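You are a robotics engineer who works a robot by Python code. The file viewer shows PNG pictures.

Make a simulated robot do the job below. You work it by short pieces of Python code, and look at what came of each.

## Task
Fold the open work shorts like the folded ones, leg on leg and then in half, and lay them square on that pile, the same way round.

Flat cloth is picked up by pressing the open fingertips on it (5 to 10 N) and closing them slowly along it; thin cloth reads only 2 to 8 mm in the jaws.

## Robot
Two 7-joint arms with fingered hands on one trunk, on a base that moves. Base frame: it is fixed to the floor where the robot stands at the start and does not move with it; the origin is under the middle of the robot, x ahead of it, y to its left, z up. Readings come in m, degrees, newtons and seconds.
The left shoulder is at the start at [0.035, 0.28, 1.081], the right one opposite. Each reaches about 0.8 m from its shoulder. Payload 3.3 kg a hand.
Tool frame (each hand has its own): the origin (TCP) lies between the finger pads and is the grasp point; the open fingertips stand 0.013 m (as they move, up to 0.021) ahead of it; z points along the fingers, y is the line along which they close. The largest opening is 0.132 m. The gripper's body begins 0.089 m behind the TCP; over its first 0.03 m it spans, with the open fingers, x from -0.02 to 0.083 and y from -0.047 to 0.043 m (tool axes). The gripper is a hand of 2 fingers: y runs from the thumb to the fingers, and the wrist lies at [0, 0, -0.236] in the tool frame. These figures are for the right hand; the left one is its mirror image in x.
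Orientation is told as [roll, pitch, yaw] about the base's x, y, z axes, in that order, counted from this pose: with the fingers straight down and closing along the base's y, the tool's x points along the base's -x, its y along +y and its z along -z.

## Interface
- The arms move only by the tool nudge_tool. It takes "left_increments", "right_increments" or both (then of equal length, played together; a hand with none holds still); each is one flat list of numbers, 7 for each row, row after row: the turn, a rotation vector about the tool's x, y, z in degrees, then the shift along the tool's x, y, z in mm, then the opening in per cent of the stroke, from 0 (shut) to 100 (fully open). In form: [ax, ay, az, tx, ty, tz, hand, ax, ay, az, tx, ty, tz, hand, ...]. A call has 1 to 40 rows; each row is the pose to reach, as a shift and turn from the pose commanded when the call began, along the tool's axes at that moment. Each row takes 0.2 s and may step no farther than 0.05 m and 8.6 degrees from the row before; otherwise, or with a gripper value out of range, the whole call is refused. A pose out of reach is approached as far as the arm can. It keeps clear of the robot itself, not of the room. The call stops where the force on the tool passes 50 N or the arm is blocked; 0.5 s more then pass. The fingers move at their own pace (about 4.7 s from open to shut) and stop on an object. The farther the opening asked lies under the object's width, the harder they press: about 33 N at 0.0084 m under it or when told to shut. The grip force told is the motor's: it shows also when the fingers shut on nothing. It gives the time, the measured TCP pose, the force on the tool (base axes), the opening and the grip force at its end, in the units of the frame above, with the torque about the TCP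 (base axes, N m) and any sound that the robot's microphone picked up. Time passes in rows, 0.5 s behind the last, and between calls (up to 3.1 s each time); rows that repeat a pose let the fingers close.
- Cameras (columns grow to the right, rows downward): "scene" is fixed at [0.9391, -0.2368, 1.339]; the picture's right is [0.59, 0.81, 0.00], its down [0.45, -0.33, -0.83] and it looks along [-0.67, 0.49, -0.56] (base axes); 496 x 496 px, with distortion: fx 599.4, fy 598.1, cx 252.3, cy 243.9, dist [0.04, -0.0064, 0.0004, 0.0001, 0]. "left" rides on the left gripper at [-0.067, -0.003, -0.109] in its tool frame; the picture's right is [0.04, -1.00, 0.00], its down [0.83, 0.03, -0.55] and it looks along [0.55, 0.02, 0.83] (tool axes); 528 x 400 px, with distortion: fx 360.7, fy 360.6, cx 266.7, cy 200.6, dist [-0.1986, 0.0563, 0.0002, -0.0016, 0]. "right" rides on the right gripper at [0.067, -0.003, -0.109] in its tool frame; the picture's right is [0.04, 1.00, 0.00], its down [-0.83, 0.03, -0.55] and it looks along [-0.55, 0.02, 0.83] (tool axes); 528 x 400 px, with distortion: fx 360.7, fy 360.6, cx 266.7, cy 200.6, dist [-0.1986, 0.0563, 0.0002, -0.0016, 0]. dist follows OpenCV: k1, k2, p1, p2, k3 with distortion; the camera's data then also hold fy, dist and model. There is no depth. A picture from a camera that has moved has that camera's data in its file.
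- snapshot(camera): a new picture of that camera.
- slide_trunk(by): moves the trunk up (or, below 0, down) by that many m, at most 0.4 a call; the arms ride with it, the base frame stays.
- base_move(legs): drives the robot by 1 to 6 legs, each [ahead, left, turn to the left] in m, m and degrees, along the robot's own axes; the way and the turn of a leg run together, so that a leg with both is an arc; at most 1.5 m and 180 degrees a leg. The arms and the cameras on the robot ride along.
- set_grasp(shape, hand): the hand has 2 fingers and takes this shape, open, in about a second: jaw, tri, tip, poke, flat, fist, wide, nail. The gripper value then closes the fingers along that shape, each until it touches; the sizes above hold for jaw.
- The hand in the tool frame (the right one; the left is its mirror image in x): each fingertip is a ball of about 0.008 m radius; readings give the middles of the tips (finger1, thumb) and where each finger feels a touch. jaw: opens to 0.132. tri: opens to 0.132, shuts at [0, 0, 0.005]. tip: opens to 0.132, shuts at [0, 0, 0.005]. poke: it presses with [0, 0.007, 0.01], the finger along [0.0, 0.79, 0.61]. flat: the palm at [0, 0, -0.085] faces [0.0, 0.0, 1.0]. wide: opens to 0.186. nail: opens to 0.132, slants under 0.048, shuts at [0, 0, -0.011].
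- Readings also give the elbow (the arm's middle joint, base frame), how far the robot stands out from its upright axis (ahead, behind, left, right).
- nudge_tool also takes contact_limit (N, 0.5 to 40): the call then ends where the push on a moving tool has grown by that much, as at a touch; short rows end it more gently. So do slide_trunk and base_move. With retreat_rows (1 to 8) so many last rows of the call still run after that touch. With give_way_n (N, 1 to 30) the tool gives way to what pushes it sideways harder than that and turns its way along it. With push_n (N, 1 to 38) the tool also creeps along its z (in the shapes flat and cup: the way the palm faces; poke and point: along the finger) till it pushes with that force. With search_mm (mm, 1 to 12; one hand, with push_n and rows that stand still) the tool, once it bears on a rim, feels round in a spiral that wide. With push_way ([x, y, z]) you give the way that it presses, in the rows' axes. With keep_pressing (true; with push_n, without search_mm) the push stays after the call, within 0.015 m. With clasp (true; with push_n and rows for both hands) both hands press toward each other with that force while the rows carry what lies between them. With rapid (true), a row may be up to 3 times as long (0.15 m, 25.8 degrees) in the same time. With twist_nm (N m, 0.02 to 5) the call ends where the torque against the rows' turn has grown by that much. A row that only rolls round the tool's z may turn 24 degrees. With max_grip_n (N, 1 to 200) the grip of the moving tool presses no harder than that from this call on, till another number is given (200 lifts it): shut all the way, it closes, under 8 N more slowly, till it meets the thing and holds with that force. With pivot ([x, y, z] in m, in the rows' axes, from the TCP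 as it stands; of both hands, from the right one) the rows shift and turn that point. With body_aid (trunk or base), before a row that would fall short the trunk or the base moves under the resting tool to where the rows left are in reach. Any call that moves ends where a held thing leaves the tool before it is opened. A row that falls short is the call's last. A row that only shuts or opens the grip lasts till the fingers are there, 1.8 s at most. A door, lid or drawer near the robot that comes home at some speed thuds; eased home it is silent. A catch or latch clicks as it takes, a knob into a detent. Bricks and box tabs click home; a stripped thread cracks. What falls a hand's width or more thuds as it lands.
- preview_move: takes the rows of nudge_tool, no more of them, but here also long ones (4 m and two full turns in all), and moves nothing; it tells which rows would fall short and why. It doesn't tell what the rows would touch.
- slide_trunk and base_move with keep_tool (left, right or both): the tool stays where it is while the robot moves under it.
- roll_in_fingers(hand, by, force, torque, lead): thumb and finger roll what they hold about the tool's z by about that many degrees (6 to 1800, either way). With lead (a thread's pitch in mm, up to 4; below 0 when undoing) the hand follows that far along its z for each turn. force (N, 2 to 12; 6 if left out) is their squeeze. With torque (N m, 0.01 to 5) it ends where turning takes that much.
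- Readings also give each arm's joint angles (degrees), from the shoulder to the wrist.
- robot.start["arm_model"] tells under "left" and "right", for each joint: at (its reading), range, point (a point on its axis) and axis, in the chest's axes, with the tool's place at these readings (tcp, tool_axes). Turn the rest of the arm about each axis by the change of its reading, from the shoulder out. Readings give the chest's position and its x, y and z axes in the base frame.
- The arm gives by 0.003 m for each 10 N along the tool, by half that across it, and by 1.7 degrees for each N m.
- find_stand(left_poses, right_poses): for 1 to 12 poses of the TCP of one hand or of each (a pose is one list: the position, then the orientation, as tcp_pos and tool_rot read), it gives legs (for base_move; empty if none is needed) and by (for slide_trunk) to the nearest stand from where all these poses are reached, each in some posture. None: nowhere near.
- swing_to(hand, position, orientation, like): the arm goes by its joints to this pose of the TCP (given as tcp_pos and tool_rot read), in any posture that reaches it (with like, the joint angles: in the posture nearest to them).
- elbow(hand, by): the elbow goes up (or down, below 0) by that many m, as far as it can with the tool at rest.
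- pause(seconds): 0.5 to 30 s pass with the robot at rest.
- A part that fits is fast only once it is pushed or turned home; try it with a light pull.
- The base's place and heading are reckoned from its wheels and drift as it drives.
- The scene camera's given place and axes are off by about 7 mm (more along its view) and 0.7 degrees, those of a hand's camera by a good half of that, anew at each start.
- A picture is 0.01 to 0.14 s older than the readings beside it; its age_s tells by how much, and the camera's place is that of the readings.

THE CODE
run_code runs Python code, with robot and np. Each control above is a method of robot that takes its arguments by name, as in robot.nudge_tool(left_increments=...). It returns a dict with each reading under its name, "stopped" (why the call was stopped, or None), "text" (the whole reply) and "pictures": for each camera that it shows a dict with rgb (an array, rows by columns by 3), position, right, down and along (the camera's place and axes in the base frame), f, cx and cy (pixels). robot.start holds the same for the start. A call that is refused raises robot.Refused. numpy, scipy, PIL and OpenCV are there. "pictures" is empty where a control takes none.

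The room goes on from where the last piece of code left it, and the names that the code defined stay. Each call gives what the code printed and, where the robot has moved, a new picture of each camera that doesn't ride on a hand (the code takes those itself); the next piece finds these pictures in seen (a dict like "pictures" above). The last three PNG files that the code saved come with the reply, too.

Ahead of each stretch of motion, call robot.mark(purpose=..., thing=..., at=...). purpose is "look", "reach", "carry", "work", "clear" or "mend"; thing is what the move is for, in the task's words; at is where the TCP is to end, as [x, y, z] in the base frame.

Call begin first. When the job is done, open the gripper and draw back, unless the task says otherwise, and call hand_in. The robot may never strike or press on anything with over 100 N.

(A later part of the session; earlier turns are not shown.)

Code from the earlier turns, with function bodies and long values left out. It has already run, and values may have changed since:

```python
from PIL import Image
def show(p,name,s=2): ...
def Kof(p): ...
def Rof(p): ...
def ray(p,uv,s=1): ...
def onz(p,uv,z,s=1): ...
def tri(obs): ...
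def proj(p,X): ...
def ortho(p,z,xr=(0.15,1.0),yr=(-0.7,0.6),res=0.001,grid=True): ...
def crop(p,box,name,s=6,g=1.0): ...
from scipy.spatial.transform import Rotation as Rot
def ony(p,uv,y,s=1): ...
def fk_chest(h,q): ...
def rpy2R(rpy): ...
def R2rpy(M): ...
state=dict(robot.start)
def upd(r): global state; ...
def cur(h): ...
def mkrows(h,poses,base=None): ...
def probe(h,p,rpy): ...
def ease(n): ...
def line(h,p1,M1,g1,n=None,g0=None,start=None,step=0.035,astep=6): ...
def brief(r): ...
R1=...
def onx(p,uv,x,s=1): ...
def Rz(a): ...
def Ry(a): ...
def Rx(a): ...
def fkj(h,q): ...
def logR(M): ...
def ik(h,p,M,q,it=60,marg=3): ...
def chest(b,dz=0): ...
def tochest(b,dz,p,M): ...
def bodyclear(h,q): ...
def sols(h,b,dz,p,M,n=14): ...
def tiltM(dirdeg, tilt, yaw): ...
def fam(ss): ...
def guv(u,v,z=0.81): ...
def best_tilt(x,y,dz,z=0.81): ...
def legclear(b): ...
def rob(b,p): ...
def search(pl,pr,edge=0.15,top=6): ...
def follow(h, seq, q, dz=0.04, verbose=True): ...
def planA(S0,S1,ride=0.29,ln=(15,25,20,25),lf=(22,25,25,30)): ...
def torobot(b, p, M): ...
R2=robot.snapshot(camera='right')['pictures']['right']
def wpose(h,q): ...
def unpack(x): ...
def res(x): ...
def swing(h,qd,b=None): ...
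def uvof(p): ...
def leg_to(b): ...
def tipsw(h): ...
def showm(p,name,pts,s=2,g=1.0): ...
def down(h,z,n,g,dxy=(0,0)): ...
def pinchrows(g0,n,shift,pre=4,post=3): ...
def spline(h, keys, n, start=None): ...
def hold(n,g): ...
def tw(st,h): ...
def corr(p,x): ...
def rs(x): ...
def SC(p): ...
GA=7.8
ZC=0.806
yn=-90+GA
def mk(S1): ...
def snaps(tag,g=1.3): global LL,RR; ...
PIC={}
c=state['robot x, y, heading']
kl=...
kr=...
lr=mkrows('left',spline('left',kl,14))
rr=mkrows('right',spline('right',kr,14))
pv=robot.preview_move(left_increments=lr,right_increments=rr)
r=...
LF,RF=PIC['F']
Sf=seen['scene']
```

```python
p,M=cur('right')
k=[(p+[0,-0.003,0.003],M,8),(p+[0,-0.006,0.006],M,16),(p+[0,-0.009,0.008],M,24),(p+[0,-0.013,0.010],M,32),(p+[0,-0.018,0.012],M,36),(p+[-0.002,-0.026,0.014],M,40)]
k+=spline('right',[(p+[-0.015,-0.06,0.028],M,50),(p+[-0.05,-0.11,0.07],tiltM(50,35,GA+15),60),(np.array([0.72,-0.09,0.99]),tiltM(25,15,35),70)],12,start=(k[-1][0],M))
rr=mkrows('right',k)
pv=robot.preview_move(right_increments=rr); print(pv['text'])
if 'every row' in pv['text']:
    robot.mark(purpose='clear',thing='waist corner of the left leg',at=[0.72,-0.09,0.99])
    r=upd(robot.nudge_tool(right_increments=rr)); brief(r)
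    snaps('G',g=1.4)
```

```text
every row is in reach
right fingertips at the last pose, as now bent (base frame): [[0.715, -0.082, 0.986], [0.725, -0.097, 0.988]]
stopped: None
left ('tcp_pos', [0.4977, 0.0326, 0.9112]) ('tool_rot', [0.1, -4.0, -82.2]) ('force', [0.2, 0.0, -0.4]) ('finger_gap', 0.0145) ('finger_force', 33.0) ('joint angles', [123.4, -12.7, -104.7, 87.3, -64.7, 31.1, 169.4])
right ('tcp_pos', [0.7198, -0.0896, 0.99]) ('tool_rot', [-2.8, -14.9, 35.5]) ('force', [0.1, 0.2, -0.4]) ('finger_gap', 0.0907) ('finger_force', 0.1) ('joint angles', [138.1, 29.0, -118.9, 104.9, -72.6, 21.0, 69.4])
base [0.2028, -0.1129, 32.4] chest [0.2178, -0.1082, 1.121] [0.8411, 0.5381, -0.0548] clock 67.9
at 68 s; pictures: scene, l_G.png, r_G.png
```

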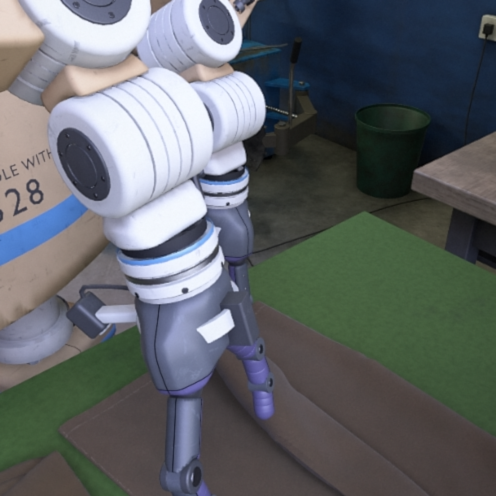

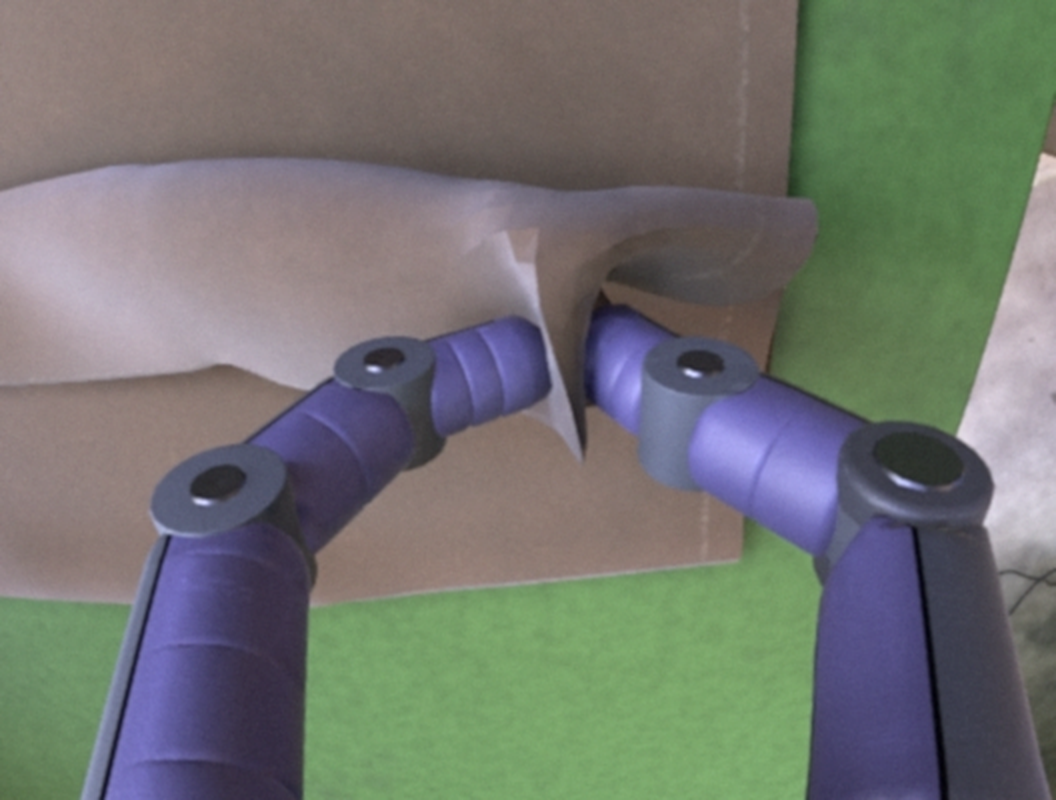

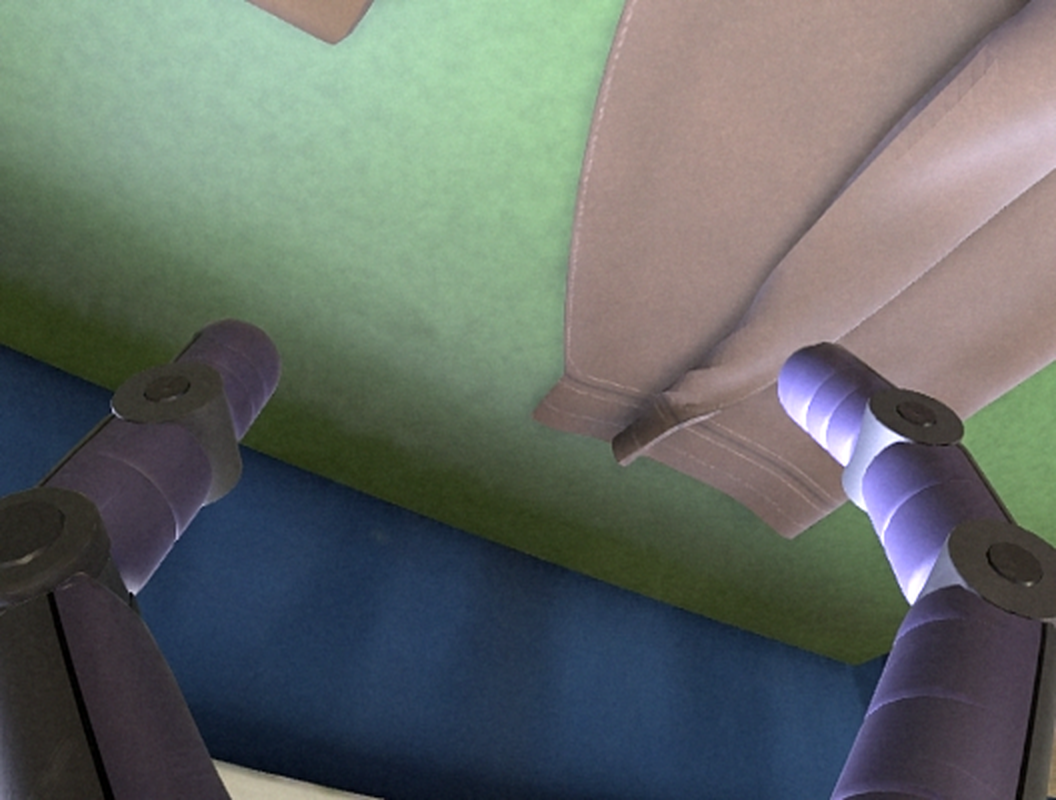

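```python
print('tray far corner',tri([ray(R1,(280,787),2),ray(R2,(68,366),2)]),tri([ray(R1,(304,783),2),ray(R2,(102,372),2)]))
print('table far corner',tri([ray(R1,(318,790),2),ray(R2,(122,384),2)]))
for z in (0.7,0.75,0.8): print(z,onz(R1,(117,303),z,2).round(3),onz(R1,(30,425),z,2).round(3))
LG,RG=PIC['G']
Image.fromarray(ortho(RG,0.815,xr=(0.6,1.0),yr=(-0.25,0.3),res=0.0006)).save('cmp.png')
b0=tuple(state['robot x, y, heading'])
for S2 in [(0.205,-0.17,-25),(0.205,-0.12,-25),(0.205,-0.17,-10),(0.2,-0.1,-35)]:
    print(S2,round(legclear(S2),3))
    Ls=[('now',b0,*cur('left')),('turn',S2,*cur('left')),('m',S2,guv(0.072,-0.2,ZC+0.095),tiltM(90+GA,30,yn)),('e',S2,guv(0.068,-0.28,ZC+0.065),tiltM(90+GA,55,yn))]
    follow('left',Ls,np.radians(state['left_joint angles']))
```

```text
tray far corner (array([ 1.0640912 , -0.47795261,  0.8113346 ]), [np.float64(0.0003281369976650725), np.float64(0.0003281369976652841)]) (array([ 1.04068496, -0.44827215,  0.81708466]), [np.float64(0.00038128566421484673), np.float64(0.00038128566421448564)])
table far corner (array([ 1.03572734, -0.43144144,  0.82445293]), [np.float64(0.0007445482903063474), np.float64(0.0007445482903062702)])
0.7 [ 0.595 -0.551  0.7  ] [ 0.71  -0.668  0.7  ]
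0.75 [ 0.57  -0.518  0.75 ] [ 0.672 -0.622  0.75 ]
0.8 [ 0.545 -0.485  0.8  ] [ 0.635 -0.576  0.8  ]
(0.205, -0.17, -25) -0.018
   left now [ 0.327 -0.035] [ 123.  -14. -105.   85.  -65.   32.  168.] err 0.000 clear 0.022
   left turn [0.18  0.307] [ 162.   81. -144.  141.  -81.   28.  169.] err 0.103 clear 0.185
   left m [0.212 0.251] [ 157.   52. -144.  141.  -75.   34.  169.] err 0.199 clear 0.152
   left e [0.252 0.181] [ 122.  -20. -144.   83.  -81.   66.  169.] err 0.124 clear 0.013
(0.205, -0.12, -25) 0.004
   left now [ 0.327 -0.035] [ 123.  -14. -105.   85.  -65.   32.  168.] err 0.000 clear 0.022
   left turn [0.201 0.262] [ 162.   84. -144.  141.  -79.   28.  169.] err 0.124 clear 0.180
   left m [0.233 0.205] [ 155.   49. -144.  141.  -66.   31.  169.] err 0.229 clear 0.147
   left e [0.273 0.136] [ 120.  -20. -144.   77.  -81.   67.  169.] err 0.135 clear 0.015
(0.205, -0.17, -10) -0.036
   left now [ 0.327 -0.035] [ 123.  -14. -105.   85.  -65.   32.  168.] err 0.000 clear 0.022
   left turn [0.253 0.25 ] [ 119.   60. -101.  129.  -81.   27.  169.] err 0.084 clear 0.177
   left m [0.27  0.187] [ 127.  -20. -139.   80.  -81.   62.  169.] err 0.084 clear 0.010
   left e [0.29 0.11] [ 121.  -20. -137.   80.  -81.   56.  169.] err 0.138 clear 0.012
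(0.2, -0.1, -35) 0.051
   left now [ 0.327 -0.035] [ 123.  -14. -105.   85.  -65.   32.  168.] err 0.000 clear 0.022
   left turn [0.168 0.279] [ 62. 101. -44. 141. -81.  32. 169.] err 0.137 clear 0.197
   left m [0.21  0.229] [ -8. 144.  -1. 141. -41.  33. 169.] err 0.231 clear 0.164
   left e [0.261 0.168] [-63. 144.  52. 103. -81.  41. 169.] err 0.265 clear 0.151
at 68 s; pictures: cmp.png
```

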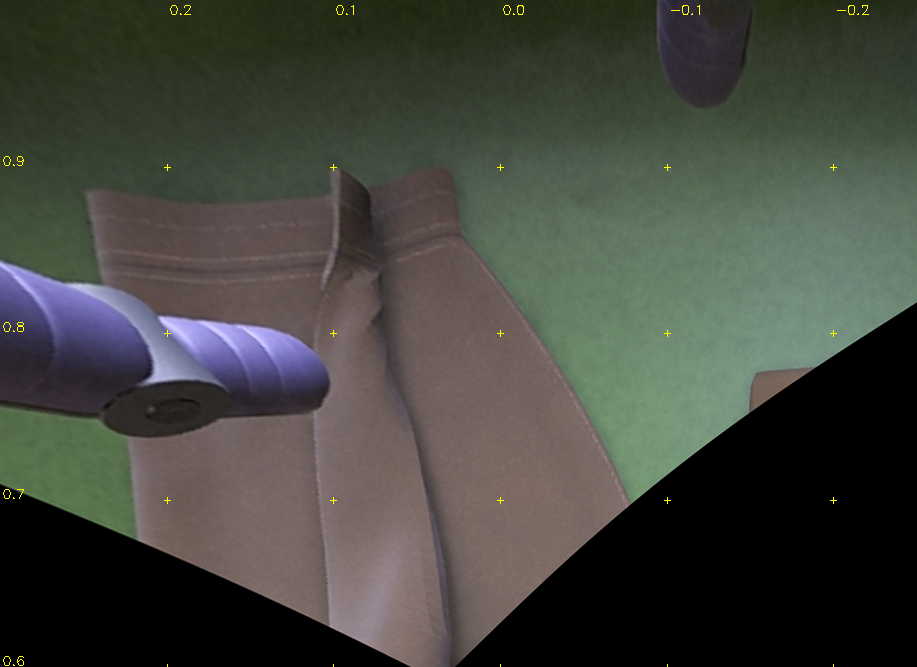

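```python
for lean,dy in [(12,-4),(16,-4),(20,-4),(20,-10)]:
    kl=[(guv(0.07,-0.21,ZC+0.092),tiltM(yn,lean,yn+dy),0)]
    lr=mkrows('left',spline('left',kl,7))
    pv=robot.preview_move(left_increments=lr); print(lean,dy,pv['text'][:250])
    if 'every row' in pv['text']:
        robot.mark(purpose='work',thing='lay the left leg\'s hem on the right leg\'s',at=[float(v) for v in kl[0][0]])
        r=upd(robot.nudge_tool(left_increments=lr)); brief(r); snaps('H',g=1.4); break
```

```text
12 -4 left hand would fall short: row 5, 6, 7 (row 5: the arm would meet the robot's body; short by 0.012 m and 1.0 degrees; the last pose is in reach with the trunk moved by -0.15 m; with body_aid the robot looks for a place from which the rows are in rea
16 -4 every row is in reach
left fingertips at the last pose, as now bent (base frame): [[0.507, -0.042, 0.898], [0.49, -0.044, 0.896]]
stopped: None
left ('tcp_pos', [0.5024, -0.0432, 0.8982]) ('tool_rot', [1.3, -15.8, -86.3]) ('force', [0.3, 0.5, -0.6]) ('finger_gap', 0.0145) ('finger_force', 32.8) ('joint angles', [112.7, -13.8, -95.7, 85.9, -64.0, 22.7, 167.7])
right ('tcp_pos', [0.7195, -0.09, 0.9899]) ('tool_rot', [-2.8, -14.9, 35.5]) ('force', [0.2, 0.0, -0.7]) ('finger_gap', 0.0907) ('finger_force', 0.1) ('joint angles', [138.1, 29.0, -118.8, 105.0, -72.7, 21.0, 69.5])
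base [0.2028, -0.1129, 32.4] chest [0.2178, -0.1083, 1.1208] [0.8411, 0.5381, -0.0548] clock 69.7
at 70 s; pictures: scene, l_H.png, r_H.png
```

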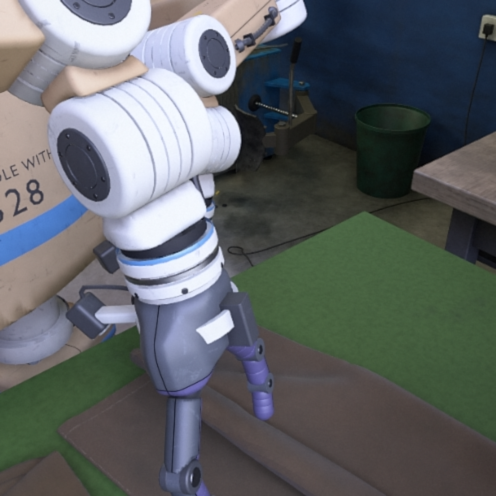

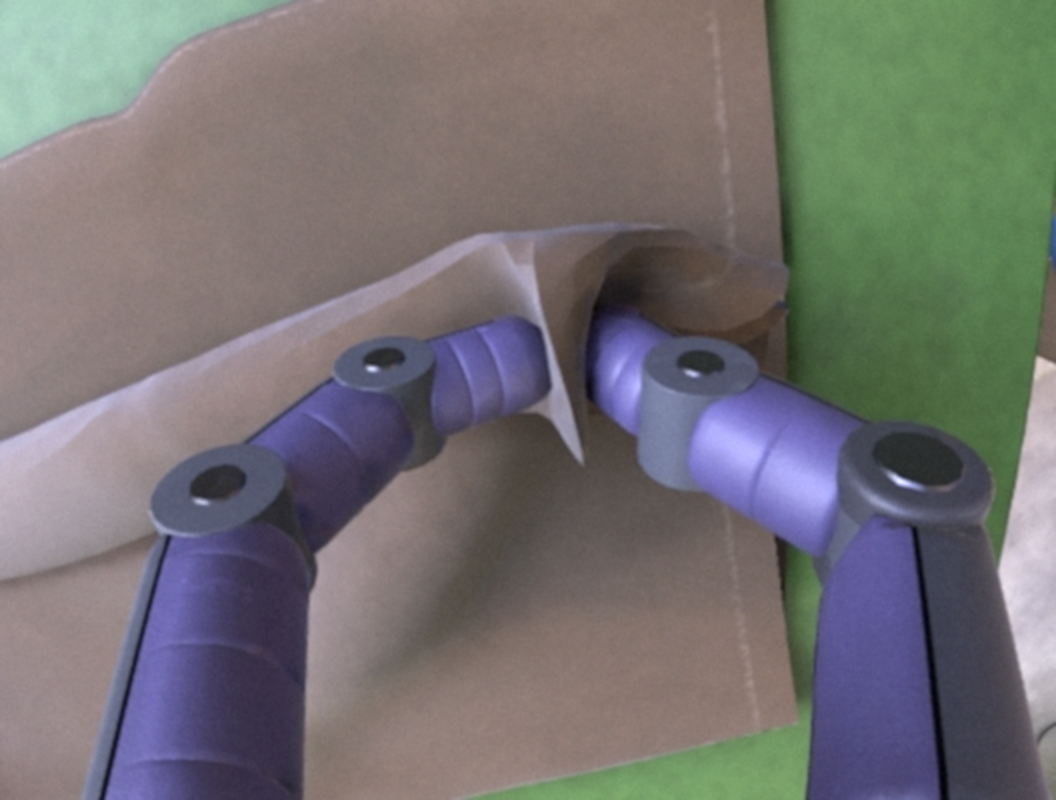

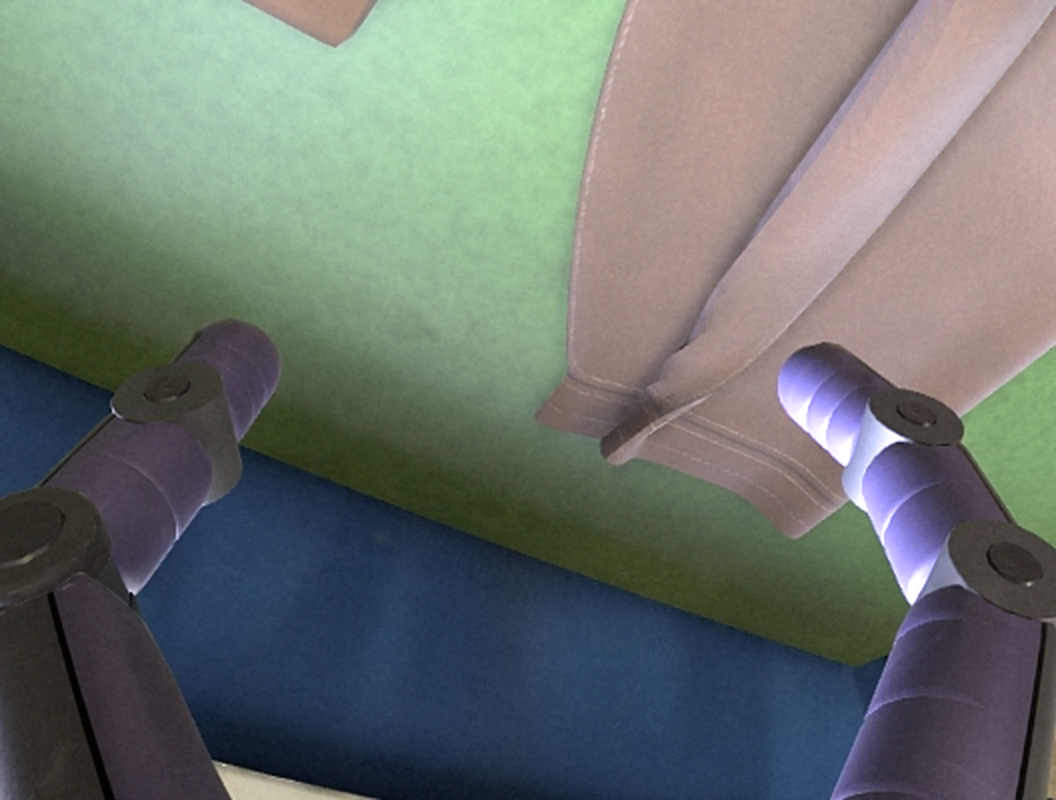

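```python
LH,RH=PIC['H'];Sh=seen['scene']
for nm,p_,uv in [('inner corner',LH,(797,722)),('inner edge',LH,(470,797)),('hem',LH,(777,560)),('bottom hem',LH,(768,20)),('notch',LH,(128,113))]:
    print(nm,[ (uvof(onz(p_,uv,z,2))) for z in (0.808,0.815,0.83)])
for uv in [(262,328),(310,350),(345,363),(370,371),(440,408),(490,438)]: print(uv,[ (uvof(onz(SC(Sh),uv,z))) for z in (0.808,0.815,0.825)])
crop(Sh,(100,300,496,496),'c1.png',3,2.0)
```

```text
inner corner [array([-0.012, -0.039]), array([-0.009, -0.046]), array([-0.004, -0.06 ])]
inner edge [array([ 0.12 , -0.012]), array([ 0.118, -0.02 ]), array([ 0.114, -0.036])]
hem [array([-0.001, -0.114]), array([ 0.002, -0.118]), array([ 0.006, -0.127])]
bottom hem [array([-0.001, -0.284]), array([ 0.001, -0.283]), array([ 0.005, -0.28 ])]
notch [array([ 0.19 , -0.282]), array([ 0.186, -0.28 ]), array([ 0.177, -0.278])]
(262, 328) [array([ 0.04, -0.03]), array([ 0.046, -0.036]), array([ 0.054, -0.044])]
(310, 350) [array([ 0.114, -0.017]), array([ 0.119, -0.023]), array([ 0.125, -0.031])]
(345, 363) [array([ 0.16 , -0.003]), array([ 0.164, -0.009]), array([ 0.17 , -0.018])]
(370, 371) [array([0.191, 0.008]), array([0.194, 0.002]), array([ 0.2  , -0.007])]
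(440, 408) [array([0.282, 0.017]), array([0.284, 0.011]), array([0.288, 0.002])]
(490, 438) [array([0.342, 0.019]), array([0.343, 0.012]), array([0.346, 0.003])]
at 70 s; pictures: c1.png
```

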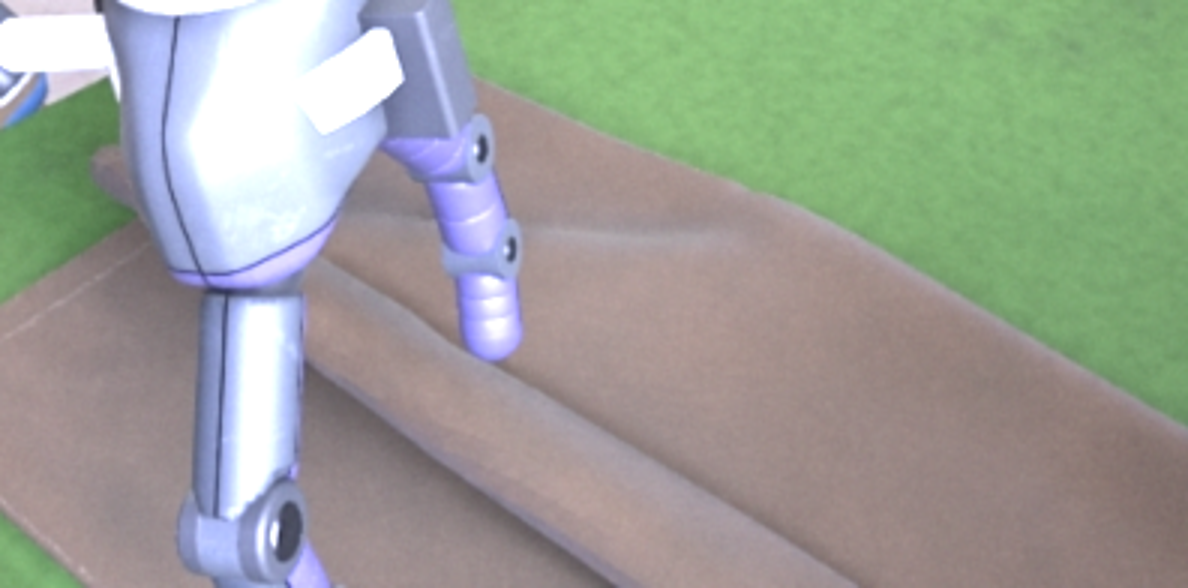

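```python
p,M=cur('left')
k=[(p+[0,0,0.000],M,8),(p+[0,0,0.001],M,16),(p+[0,0,0.002],M,24),(p+[0,0,0.004],M,32),(p+[0,0,0.007],M,40),(p+[0,0.001,0.012],M,45)]
k+=spline('left',[(p+[0,0.02,0.05],M,55),(np.array([0.53,0.06,1.0]),tiltM(-70,8,-80),70)],8,start=(k[-1][0],M))
lr=mkrows('left',k)
pv=robot.preview_move(left_increments=lr); print(pv['text'])
if 'every row' in pv['text']:
    robot.mark(purpose='clear',thing='hem corner of the left leg',at=[0.53,0.06,1.0])
    r=upd(robot.nudge_tool(left_increments=lr)); brief(r)
    snaps('I',g=1.4)
```

```text
every row is in reach
left fingertips at the last pose, as now bent (base frame): [[0.535, 0.062, 1.0], [0.518, 0.059, 0.997]]
stopped: None
left ('tcp_pos', [0.5304, 0.0614, 0.9997]) ('tool_rot', [1.2, -8.0, -80.1]) ('force', [0.2, -0.2, 0.0]) ('finger_gap', 0.0909) ('finger_force', 0.0) ('joint angles', [131.0, -10.5, -103.9, 72.3, -71.7, 44.4, 155.6])
right ('tcp_pos', [0.7195, -0.0898, 0.9899]) ('tool_rot', [-2.8, -14.9, 35.5]) ('force', [-0.1, 0.2, -0.7]) ('finger_gap', 0.0907) ('finger_force', 0.1) ('joint angles', [138.1, 29.0, -118.8, 104.9, -72.7, 21.0, 69.4])
base [0.2028, -0.1129, 32.4] chest [0.2176, -0.108, 1.1205] [0.8411, 0.5381, -0.0549] clock 74.0
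at 74 s; pictures: scene, l_I.png, r_I.png
```

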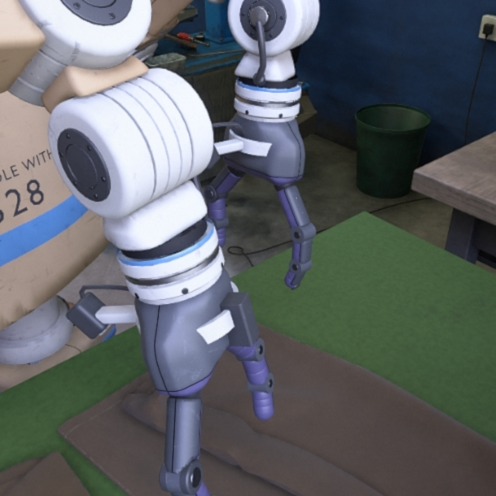

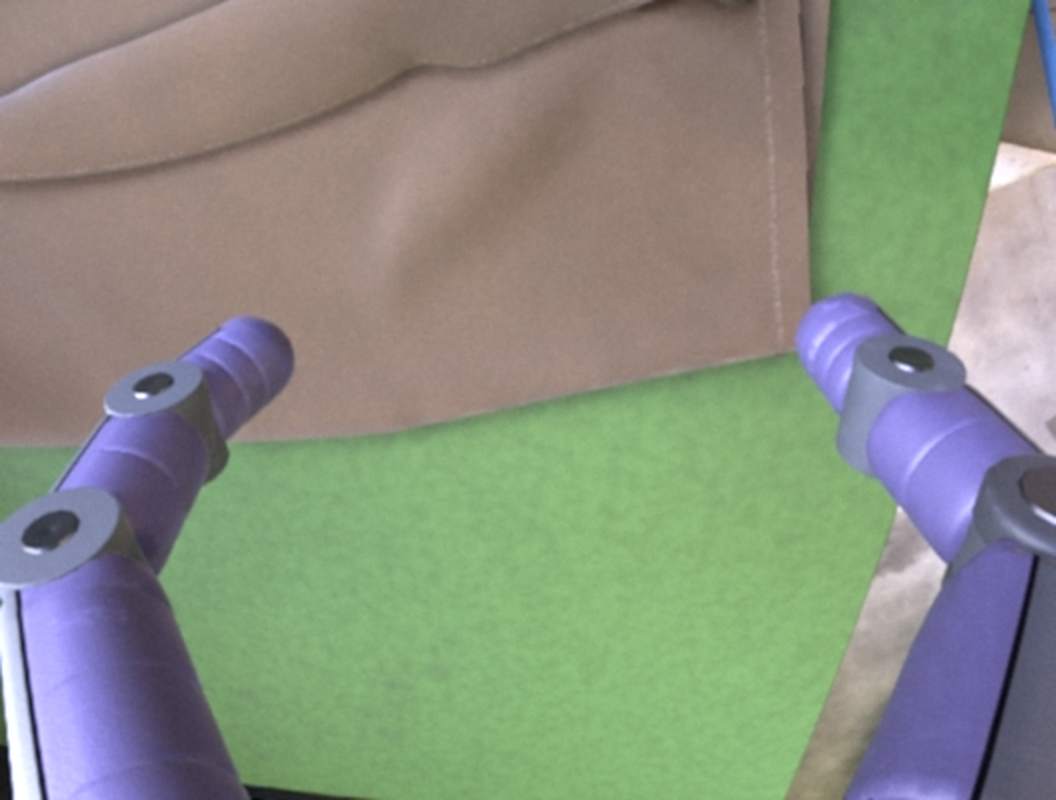

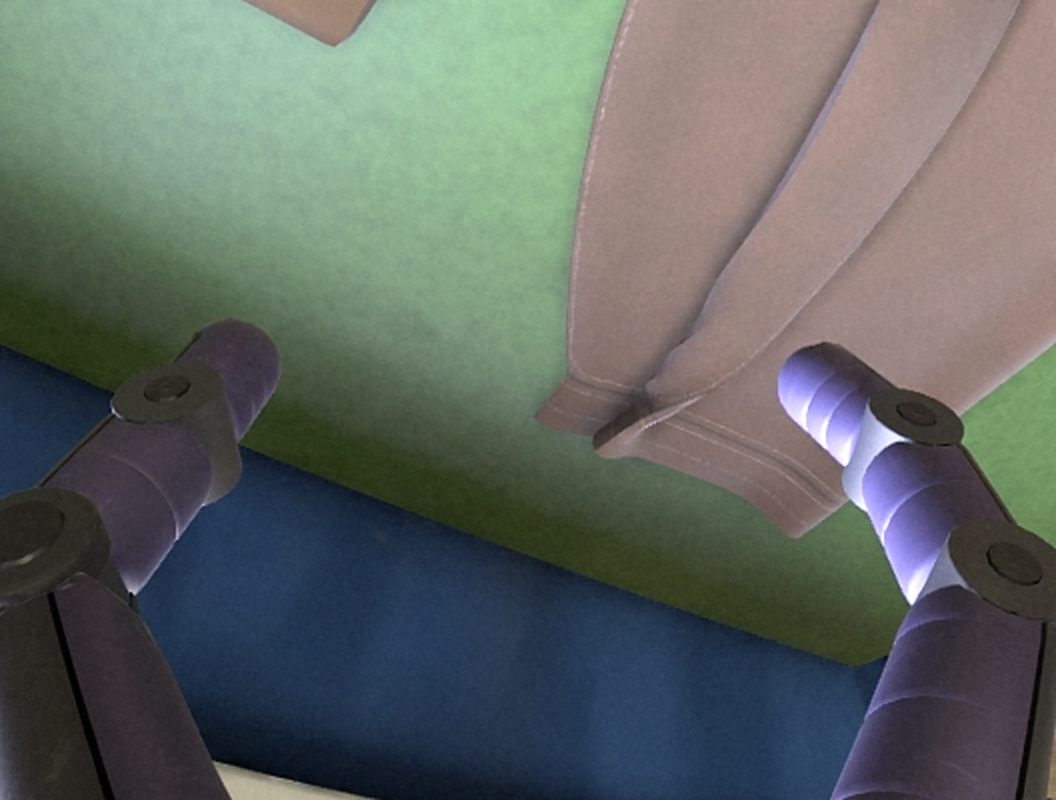

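```python
LI,RI=PIC['I'];Si=seen['scene']
def gam(im,g=1.6): return np.clip(im.astype(float)*g,0,255).astype(np.uint8)
kw=dict(xr=(0.38,0.95),yr=(-0.2,0.28),res=0.001)
Image.fromarray(np.hstack([gam(ortho(SC(Si),0.82,**kw),1.9),gam(ortho(LI,0.82,**kw),1.3),gam(ortho(RI,0.82,**kw),1.3)])).save('cmp.png')
crop(Si,(90,350,400,496),'c1.png',4,2.2)
crop(RI,(250,100,450,280),'c2.png',5,1.5)
```

```text
at 74 s; pictures: cmp.png, c1.png, c2.png
```

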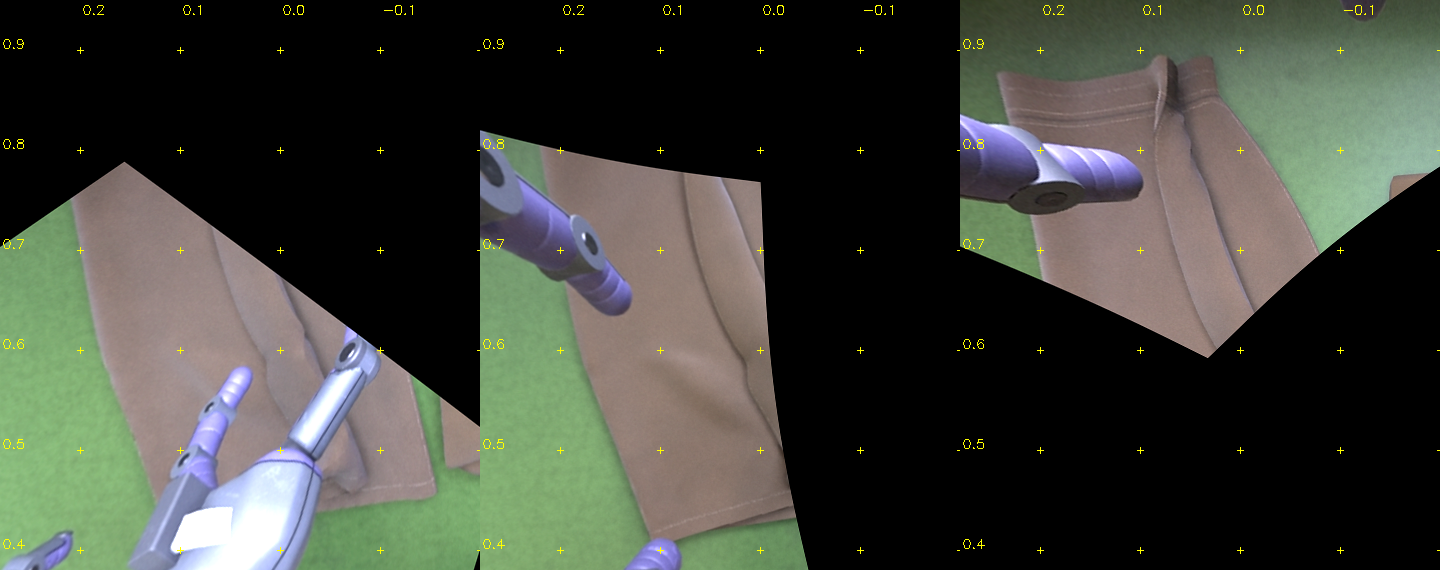

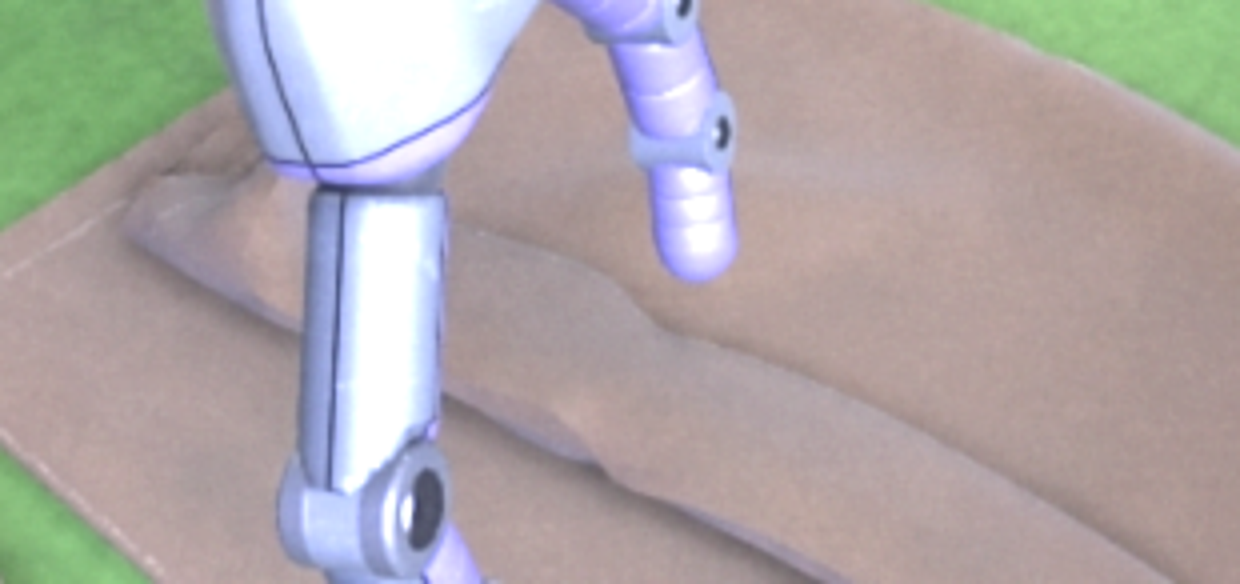

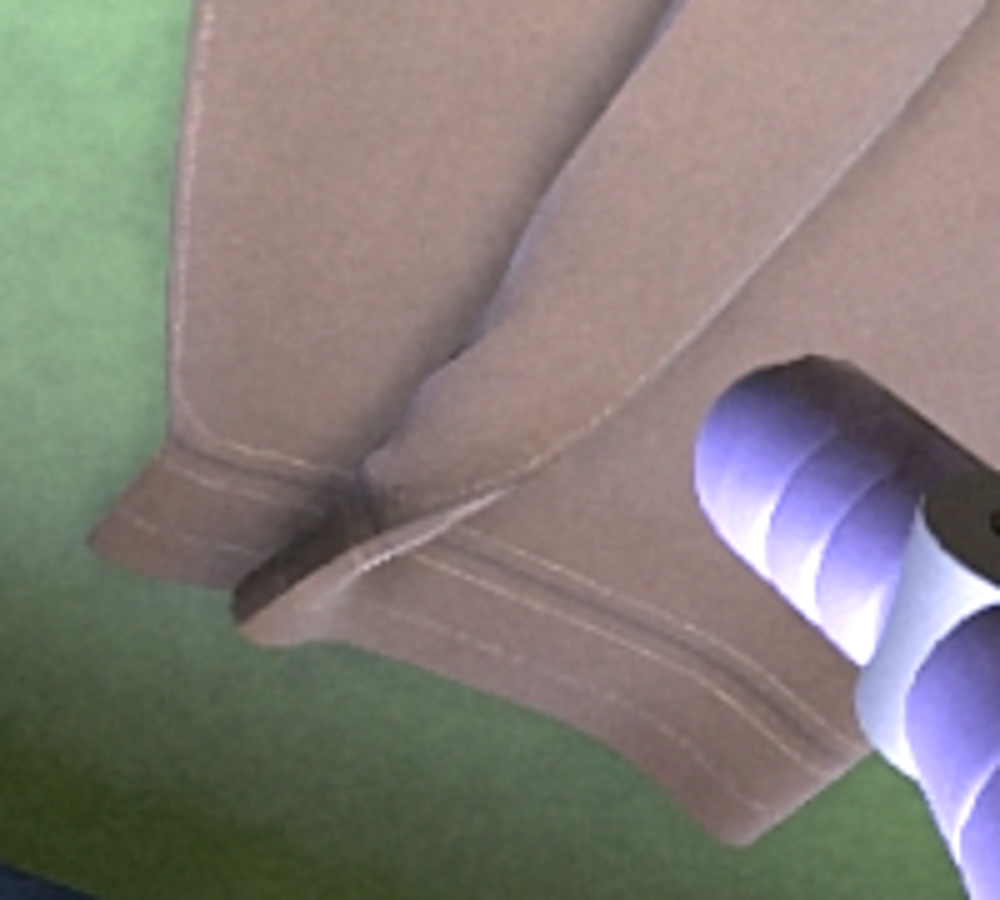

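```python
print('flap notch',tri([ray(LI,(412,68),2),ray(SC(Si),(256.2,432.5))]))
print('top inner stitch',tri([ray(LH,(757,726),2),ray(LI,(781,352),2)]))
def tcp_for(tip_world,M,tip_tool): return np.array(tip_world)-M@np.array(tip_tool)
ML_=tiltM(-66,42,-66); nL=np.array([np.sin(np.radians(24)),-np.cos(np.radians(24)),0]); cL=np.array([0.549,0.0,0.817])
MR_=Rot.from_rotvec(np.radians(-6)*np.array([np.cos(np.radians(20)),np.sin(np.radians(20)),0])).as_matrix()@tiltM(20,20,20); nR=np.array([0.342,-0.94,0]); cR=np.array([0.738,0.077,0.817])
gRo=65; tipR=[0,0.008+0.066*gRo/100,0.005]
def poseL(s,dz): return (tcp_for(cL+nL*s+[0,0,dz],ML_,[0,0,0.005]),ML_,100)
def poseR(s,dz): return (tcp_for(cR+nR*s+[0,0,dz],MR_,tipR),MR_,gRo)
prof=[(-0.024,0),(0.0,0),(0.03,0.0),(0.055,0.008),(0.085,0.018),(0.115,0.026)]
apL=spline('left',[poseL(-0.035,0.05),poseL(-0.024,0.0)],12); apR=spline('right',[poseR(-0.024,0.06),poseR(-0.024,0.0)],12)
swL=spline('left',[poseL(*a) for a in prof[1:]],14,start=apL[-1][:2]); swR=spline('right',[poseR(*a) for a in prof[1:]],14,start=apR[-1][:2])
print('thumb R start',apR[-1][0]+MR_@np.array([0,-tipR[1],0.005]),'end',swR[-1][0]+MR_@np.array([0,-tipR[1],0.005]))
pv=robot.preview_move(left_increments=mkrows('left',apL+swL),right_increments=mkrows('right',apR+swR)); print(pv['text'])
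```

```text
flap notch (array([0.58977361, 0.01573169, 0.81791047]), [np.float64(5.868400580939584e-05), np.float64(5.868400580943281e-05)])
top inner stitch (array([0.41517489, 0.11313021, 0.81317571]), [np.float64(0.0011375516791960797), np.float64(0.001137551679196158)])
thumb R start [0.76441892 0.00442333 0.827641  ] end [ 0.81195692 -0.12623667  0.853641  ]
every row is in reach
left fingertips at the last pose, as now bent (base frame): [[0.645, -0.084, 0.842], [0.546, -0.127, 0.843]]
right fingertips at the last pose, as now bent (base frame): [[0.776, -0.028, 0.842], [0.813, -0.13, 0.854]]
at 74 s; pictures: scene
```

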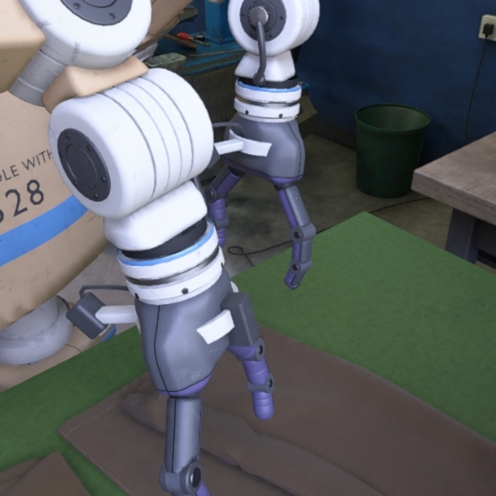

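```python
cL[2]=0.816;cR[2]=0.816
apL=spline('left',[poseL(-0.035,0.05),poseL(-0.024,0.0)],13); apR=spline('right',[poseR(-0.024,0.06),poseR(-0.024,0.0)],13)
robot.mark(purpose='mend',thing='turned-back side edge of the left leg: brush it flat',at=[float(v) for v in poseL(0.115,0.026)[0]])
r=upd(robot.nudge_tool(left_increments=mkrows('left',apL),right_increments=mkrows('right',apR))); brief(r); print(tipsw('left'),tipsw('right'))
snaps('J',g=1.4)
```

```text
stopped: None
left ('tcp_pos', [0.538, 0.0249, 0.82]) ('tool_rot', [-0.4, -41.9, -65.7]) ('force', [-0.1, -0.1, 0.3]) ('finger_gap', 0.1312) ('finger_force', 0.1) ('joint angles', [86.7, 14.9, -97.8, 95.1, -41.6, 7.1, 161.6])
right ('tcp_pos', [0.7455, 0.0519, 0.8257]) ('tool_rot', [-6.3, -19.6, 22.0]) ('force', [0.3, -0.1, -0.2]) ('finger_gap', 0.0853) ('finger_force', 0.0) ('joint angles', [108.8, -4.2, -127.8, 65.3, -63.5, 9.6, 82.7])
base [0.2028, -0.1129, 32.4] chest [0.2174, -0.1062, 1.121] [0.8411, 0.538, -0.0554] clock 77.6
[array([0.6071091 , 0.05206071, 0.81589297]), array([ 0.47055041, -0.00828767,  0.81662493])] [array([0.73001636, 0.09967683, 0.8172453 ]), array([0.7646878 , 0.00397055, 0.82645887])]
at 78 s; pictures: scene, l_J.png, r_J.png
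```

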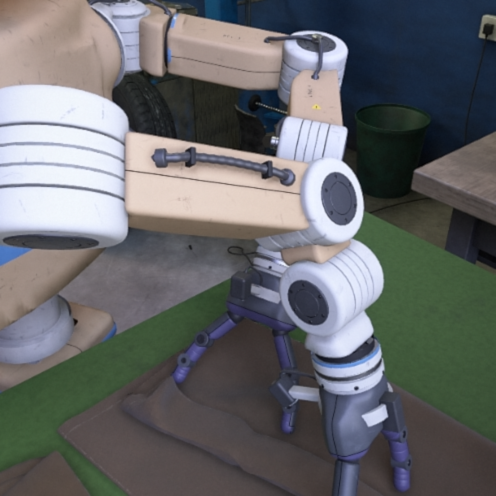

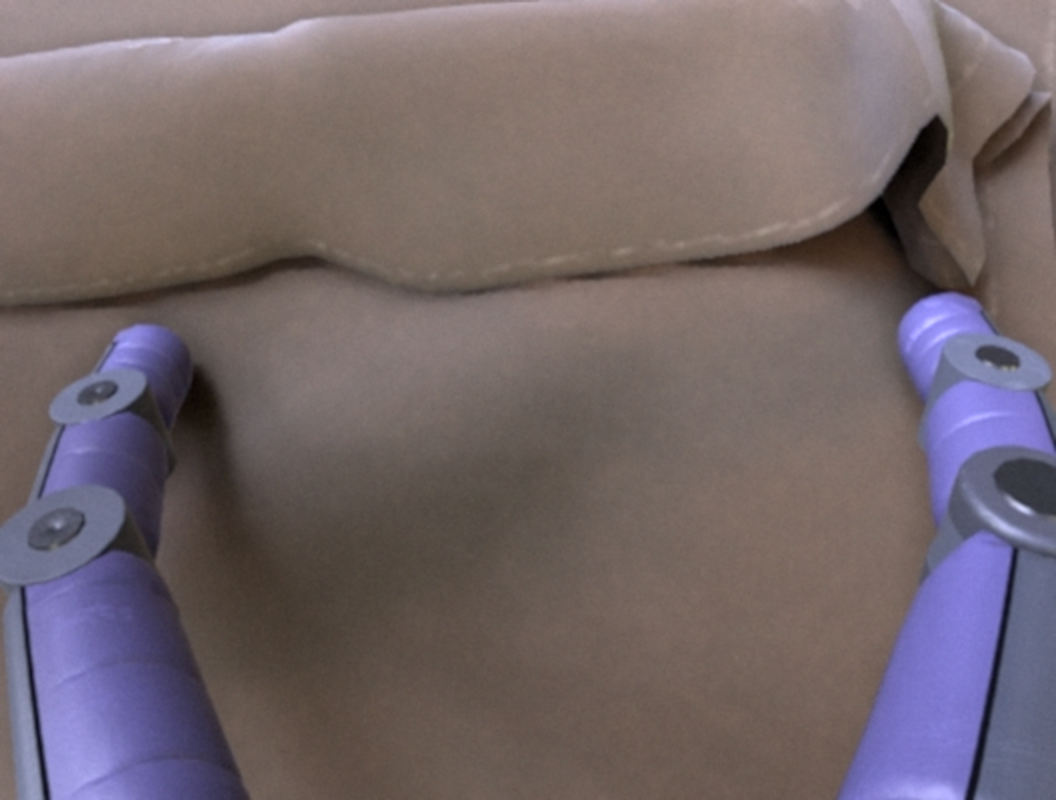

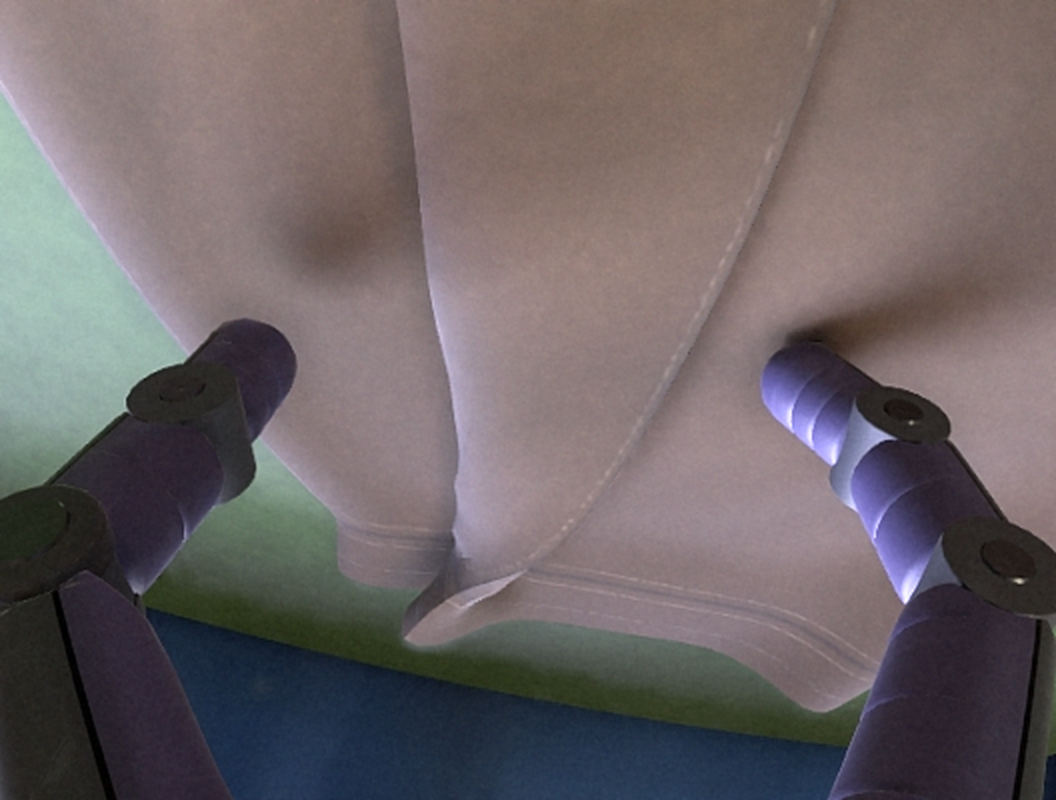

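```python
cL[:2]+=0.009*np.array([np.cos(np.radians(24)),np.sin(np.radians(24))]); cR[2]=0.8152
swL=spline('left',[poseL(*a) for a in prof[1:]],16); swR=spline('right',[poseR(*a) for a in prof[1:]],16)
r=upd(robot.nudge_tool(left_increments=mkrows('left',swL),right_increments=mkrows('right',swR))); brief(r)
snaps('K',g=1.4)
```

```text
stopped: None
left ('tcp_pos', [0.6026, -0.0996, 0.8453]) ('tool_rot', [0.3, -42.1, -66.2]) ('force', [-0.1, -0.3, 0.0]) ('finger_gap', 0.1312) ('finger_force', 0.0) ('joint angles', [85.8, -11.4, -90.8, 70.9, -47.9, 5.4, 162.9])
right ('tcp_pos', [0.7924, -0.0793, 0.8516]) ('tool_rot', [-6.4, -20.2, 22.1]) ('force', [0.2, 0.1, -0.5]) ('finger_gap', 0.0856) ('finger_force', 0.1) ('joint angles', [116.2, 23.0, -125.8, 92.1, -65.1, -0.9, 78.5])
base [0.2028, -0.1129, 32.4] chest [0.2182, -0.1079, 1.1211] [0.8411, 0.5381, -0.0552] clock 82.0
at 82 s; pictures: scene, l_K.png, r_K.png
```

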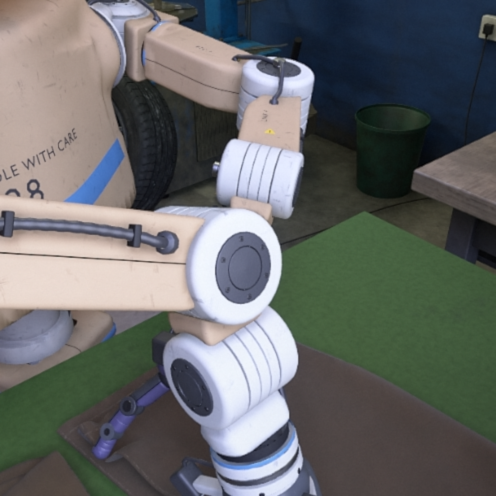

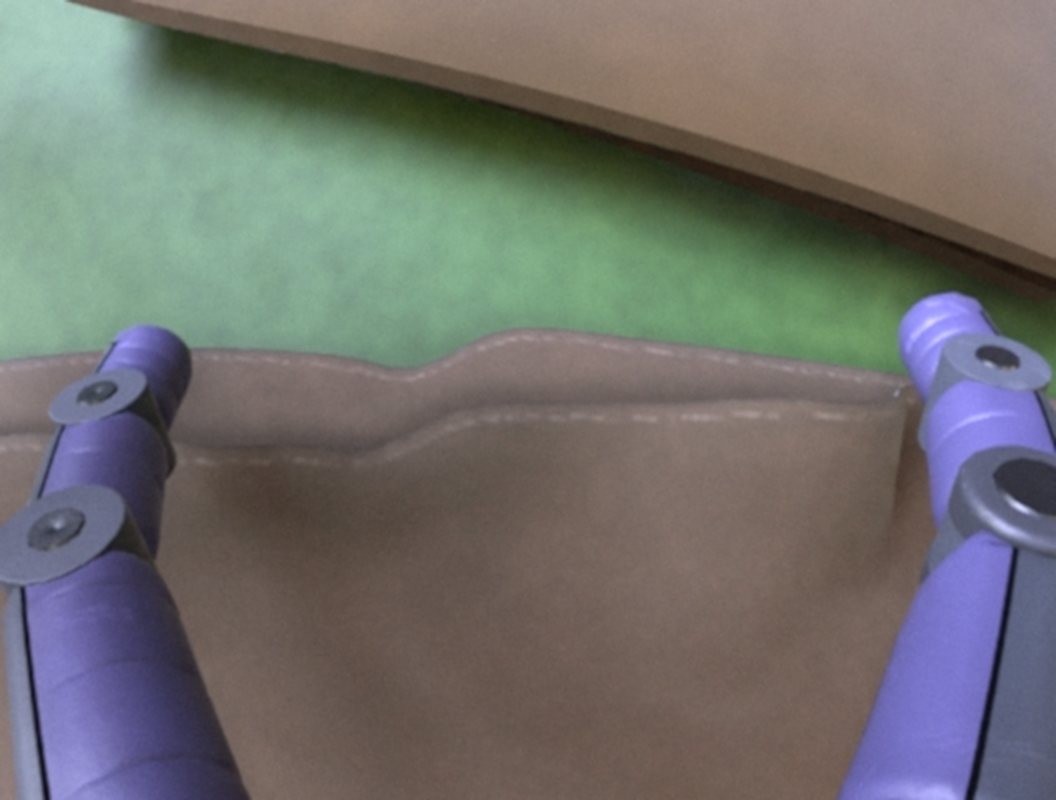

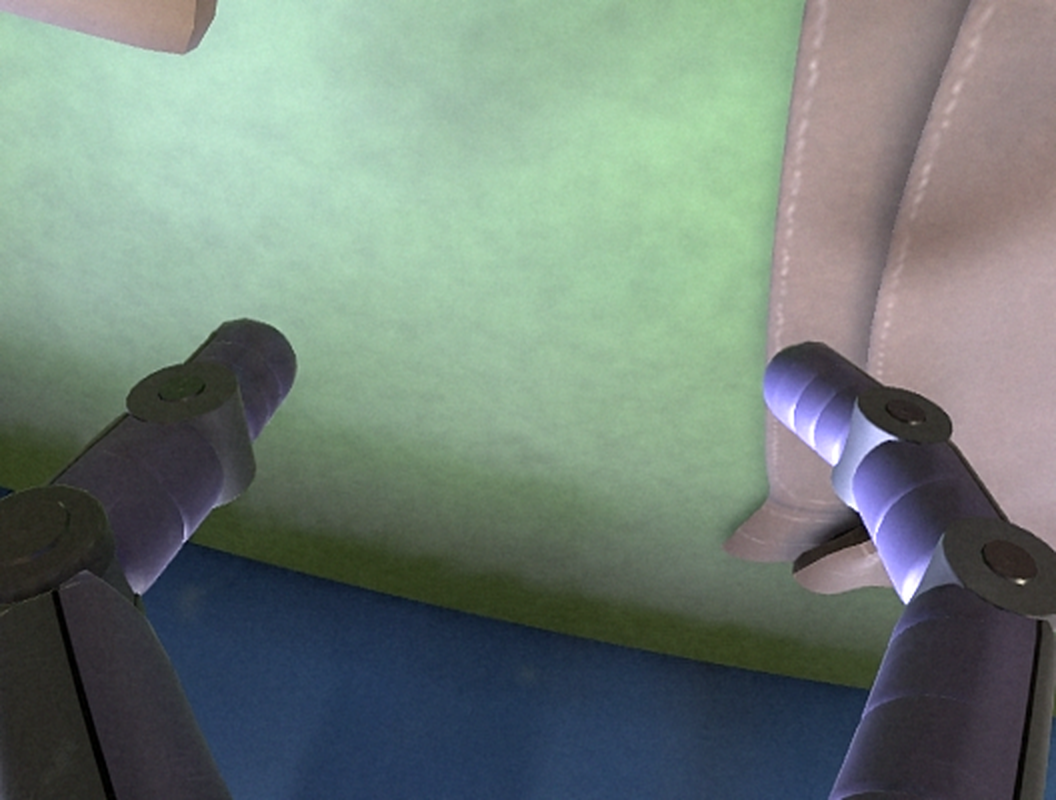

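```python
pl,Ml=cur('left');pr,Mr=cur('right')
kl=[(pl+[-0.01,0.025,0.05],tiltM(-66,38,-70),100),(np.array([0.55,0.04,0.985]),tiltM(-66,22,-100),80)]
kr=[(pr+[-0.005,0.0,0.04],Mr,70),(np.array([0.72,-0.13,0.99]),tiltM(30,8,55),70)]
lr=mkrows('left',spline('left',kl,10));rr=mkrows('right',spline('right',kr,10))
pv=robot.preview_move(left_increments=lr,right_increments=rr); print(pv['text'])
if 'every row' in pv['text']:
    robot.mark(purpose='clear',thing='side edge of the shorts',at=[0.72,-0.13,0.99])
    r=upd(robot.nudge_tool(left_increments=lr,right_increments=rr)); brief(r)
    snaps('L',g=1.4)
```

```text
every row is in reach
left fingertips at the last pose, as now bent (base frame): [[0.622, 0.029, 0.996], [0.478, 0.049, 0.965]]
right fingertips at the last pose, as now bent (base frame): [[0.679, -0.1, 0.982], [0.763, -0.159, 0.988]]
stopped: None
left ('tcp_pos', [0.5494, 0.0413, 0.9853]) ('tool_rot', [12.9, -18.3, -102.1]) ('force', [0.1, -0.1, 0.0]) ('finger_gap', 0.1034) ('finger_force', 0.0) ('joint angles', [117.8, -0.4, -91.2, 79.9, -68.9, 29.8, 138.1])
right ('tcp_pos', [0.7201, -0.1297, 0.9905]) ('tool_rot', [-3.7, -7.5, 55.3]) ('force', [0.2, -0.3, -0.1]) ('finger_gap', 0.09) ('finger_force', 0.1) ('joint angles', [140.9, 33.0, -123.9, 102.8, -73.4, 29.0, 41.7])
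base [0.2028, -0.1129, 32.4] chest [0.2174, -0.108, 1.1208] [0.8411, 0.5381, -0.0547] clock 84.5
at 84 s; pictures: scene, l_L.png, r_L.png
```

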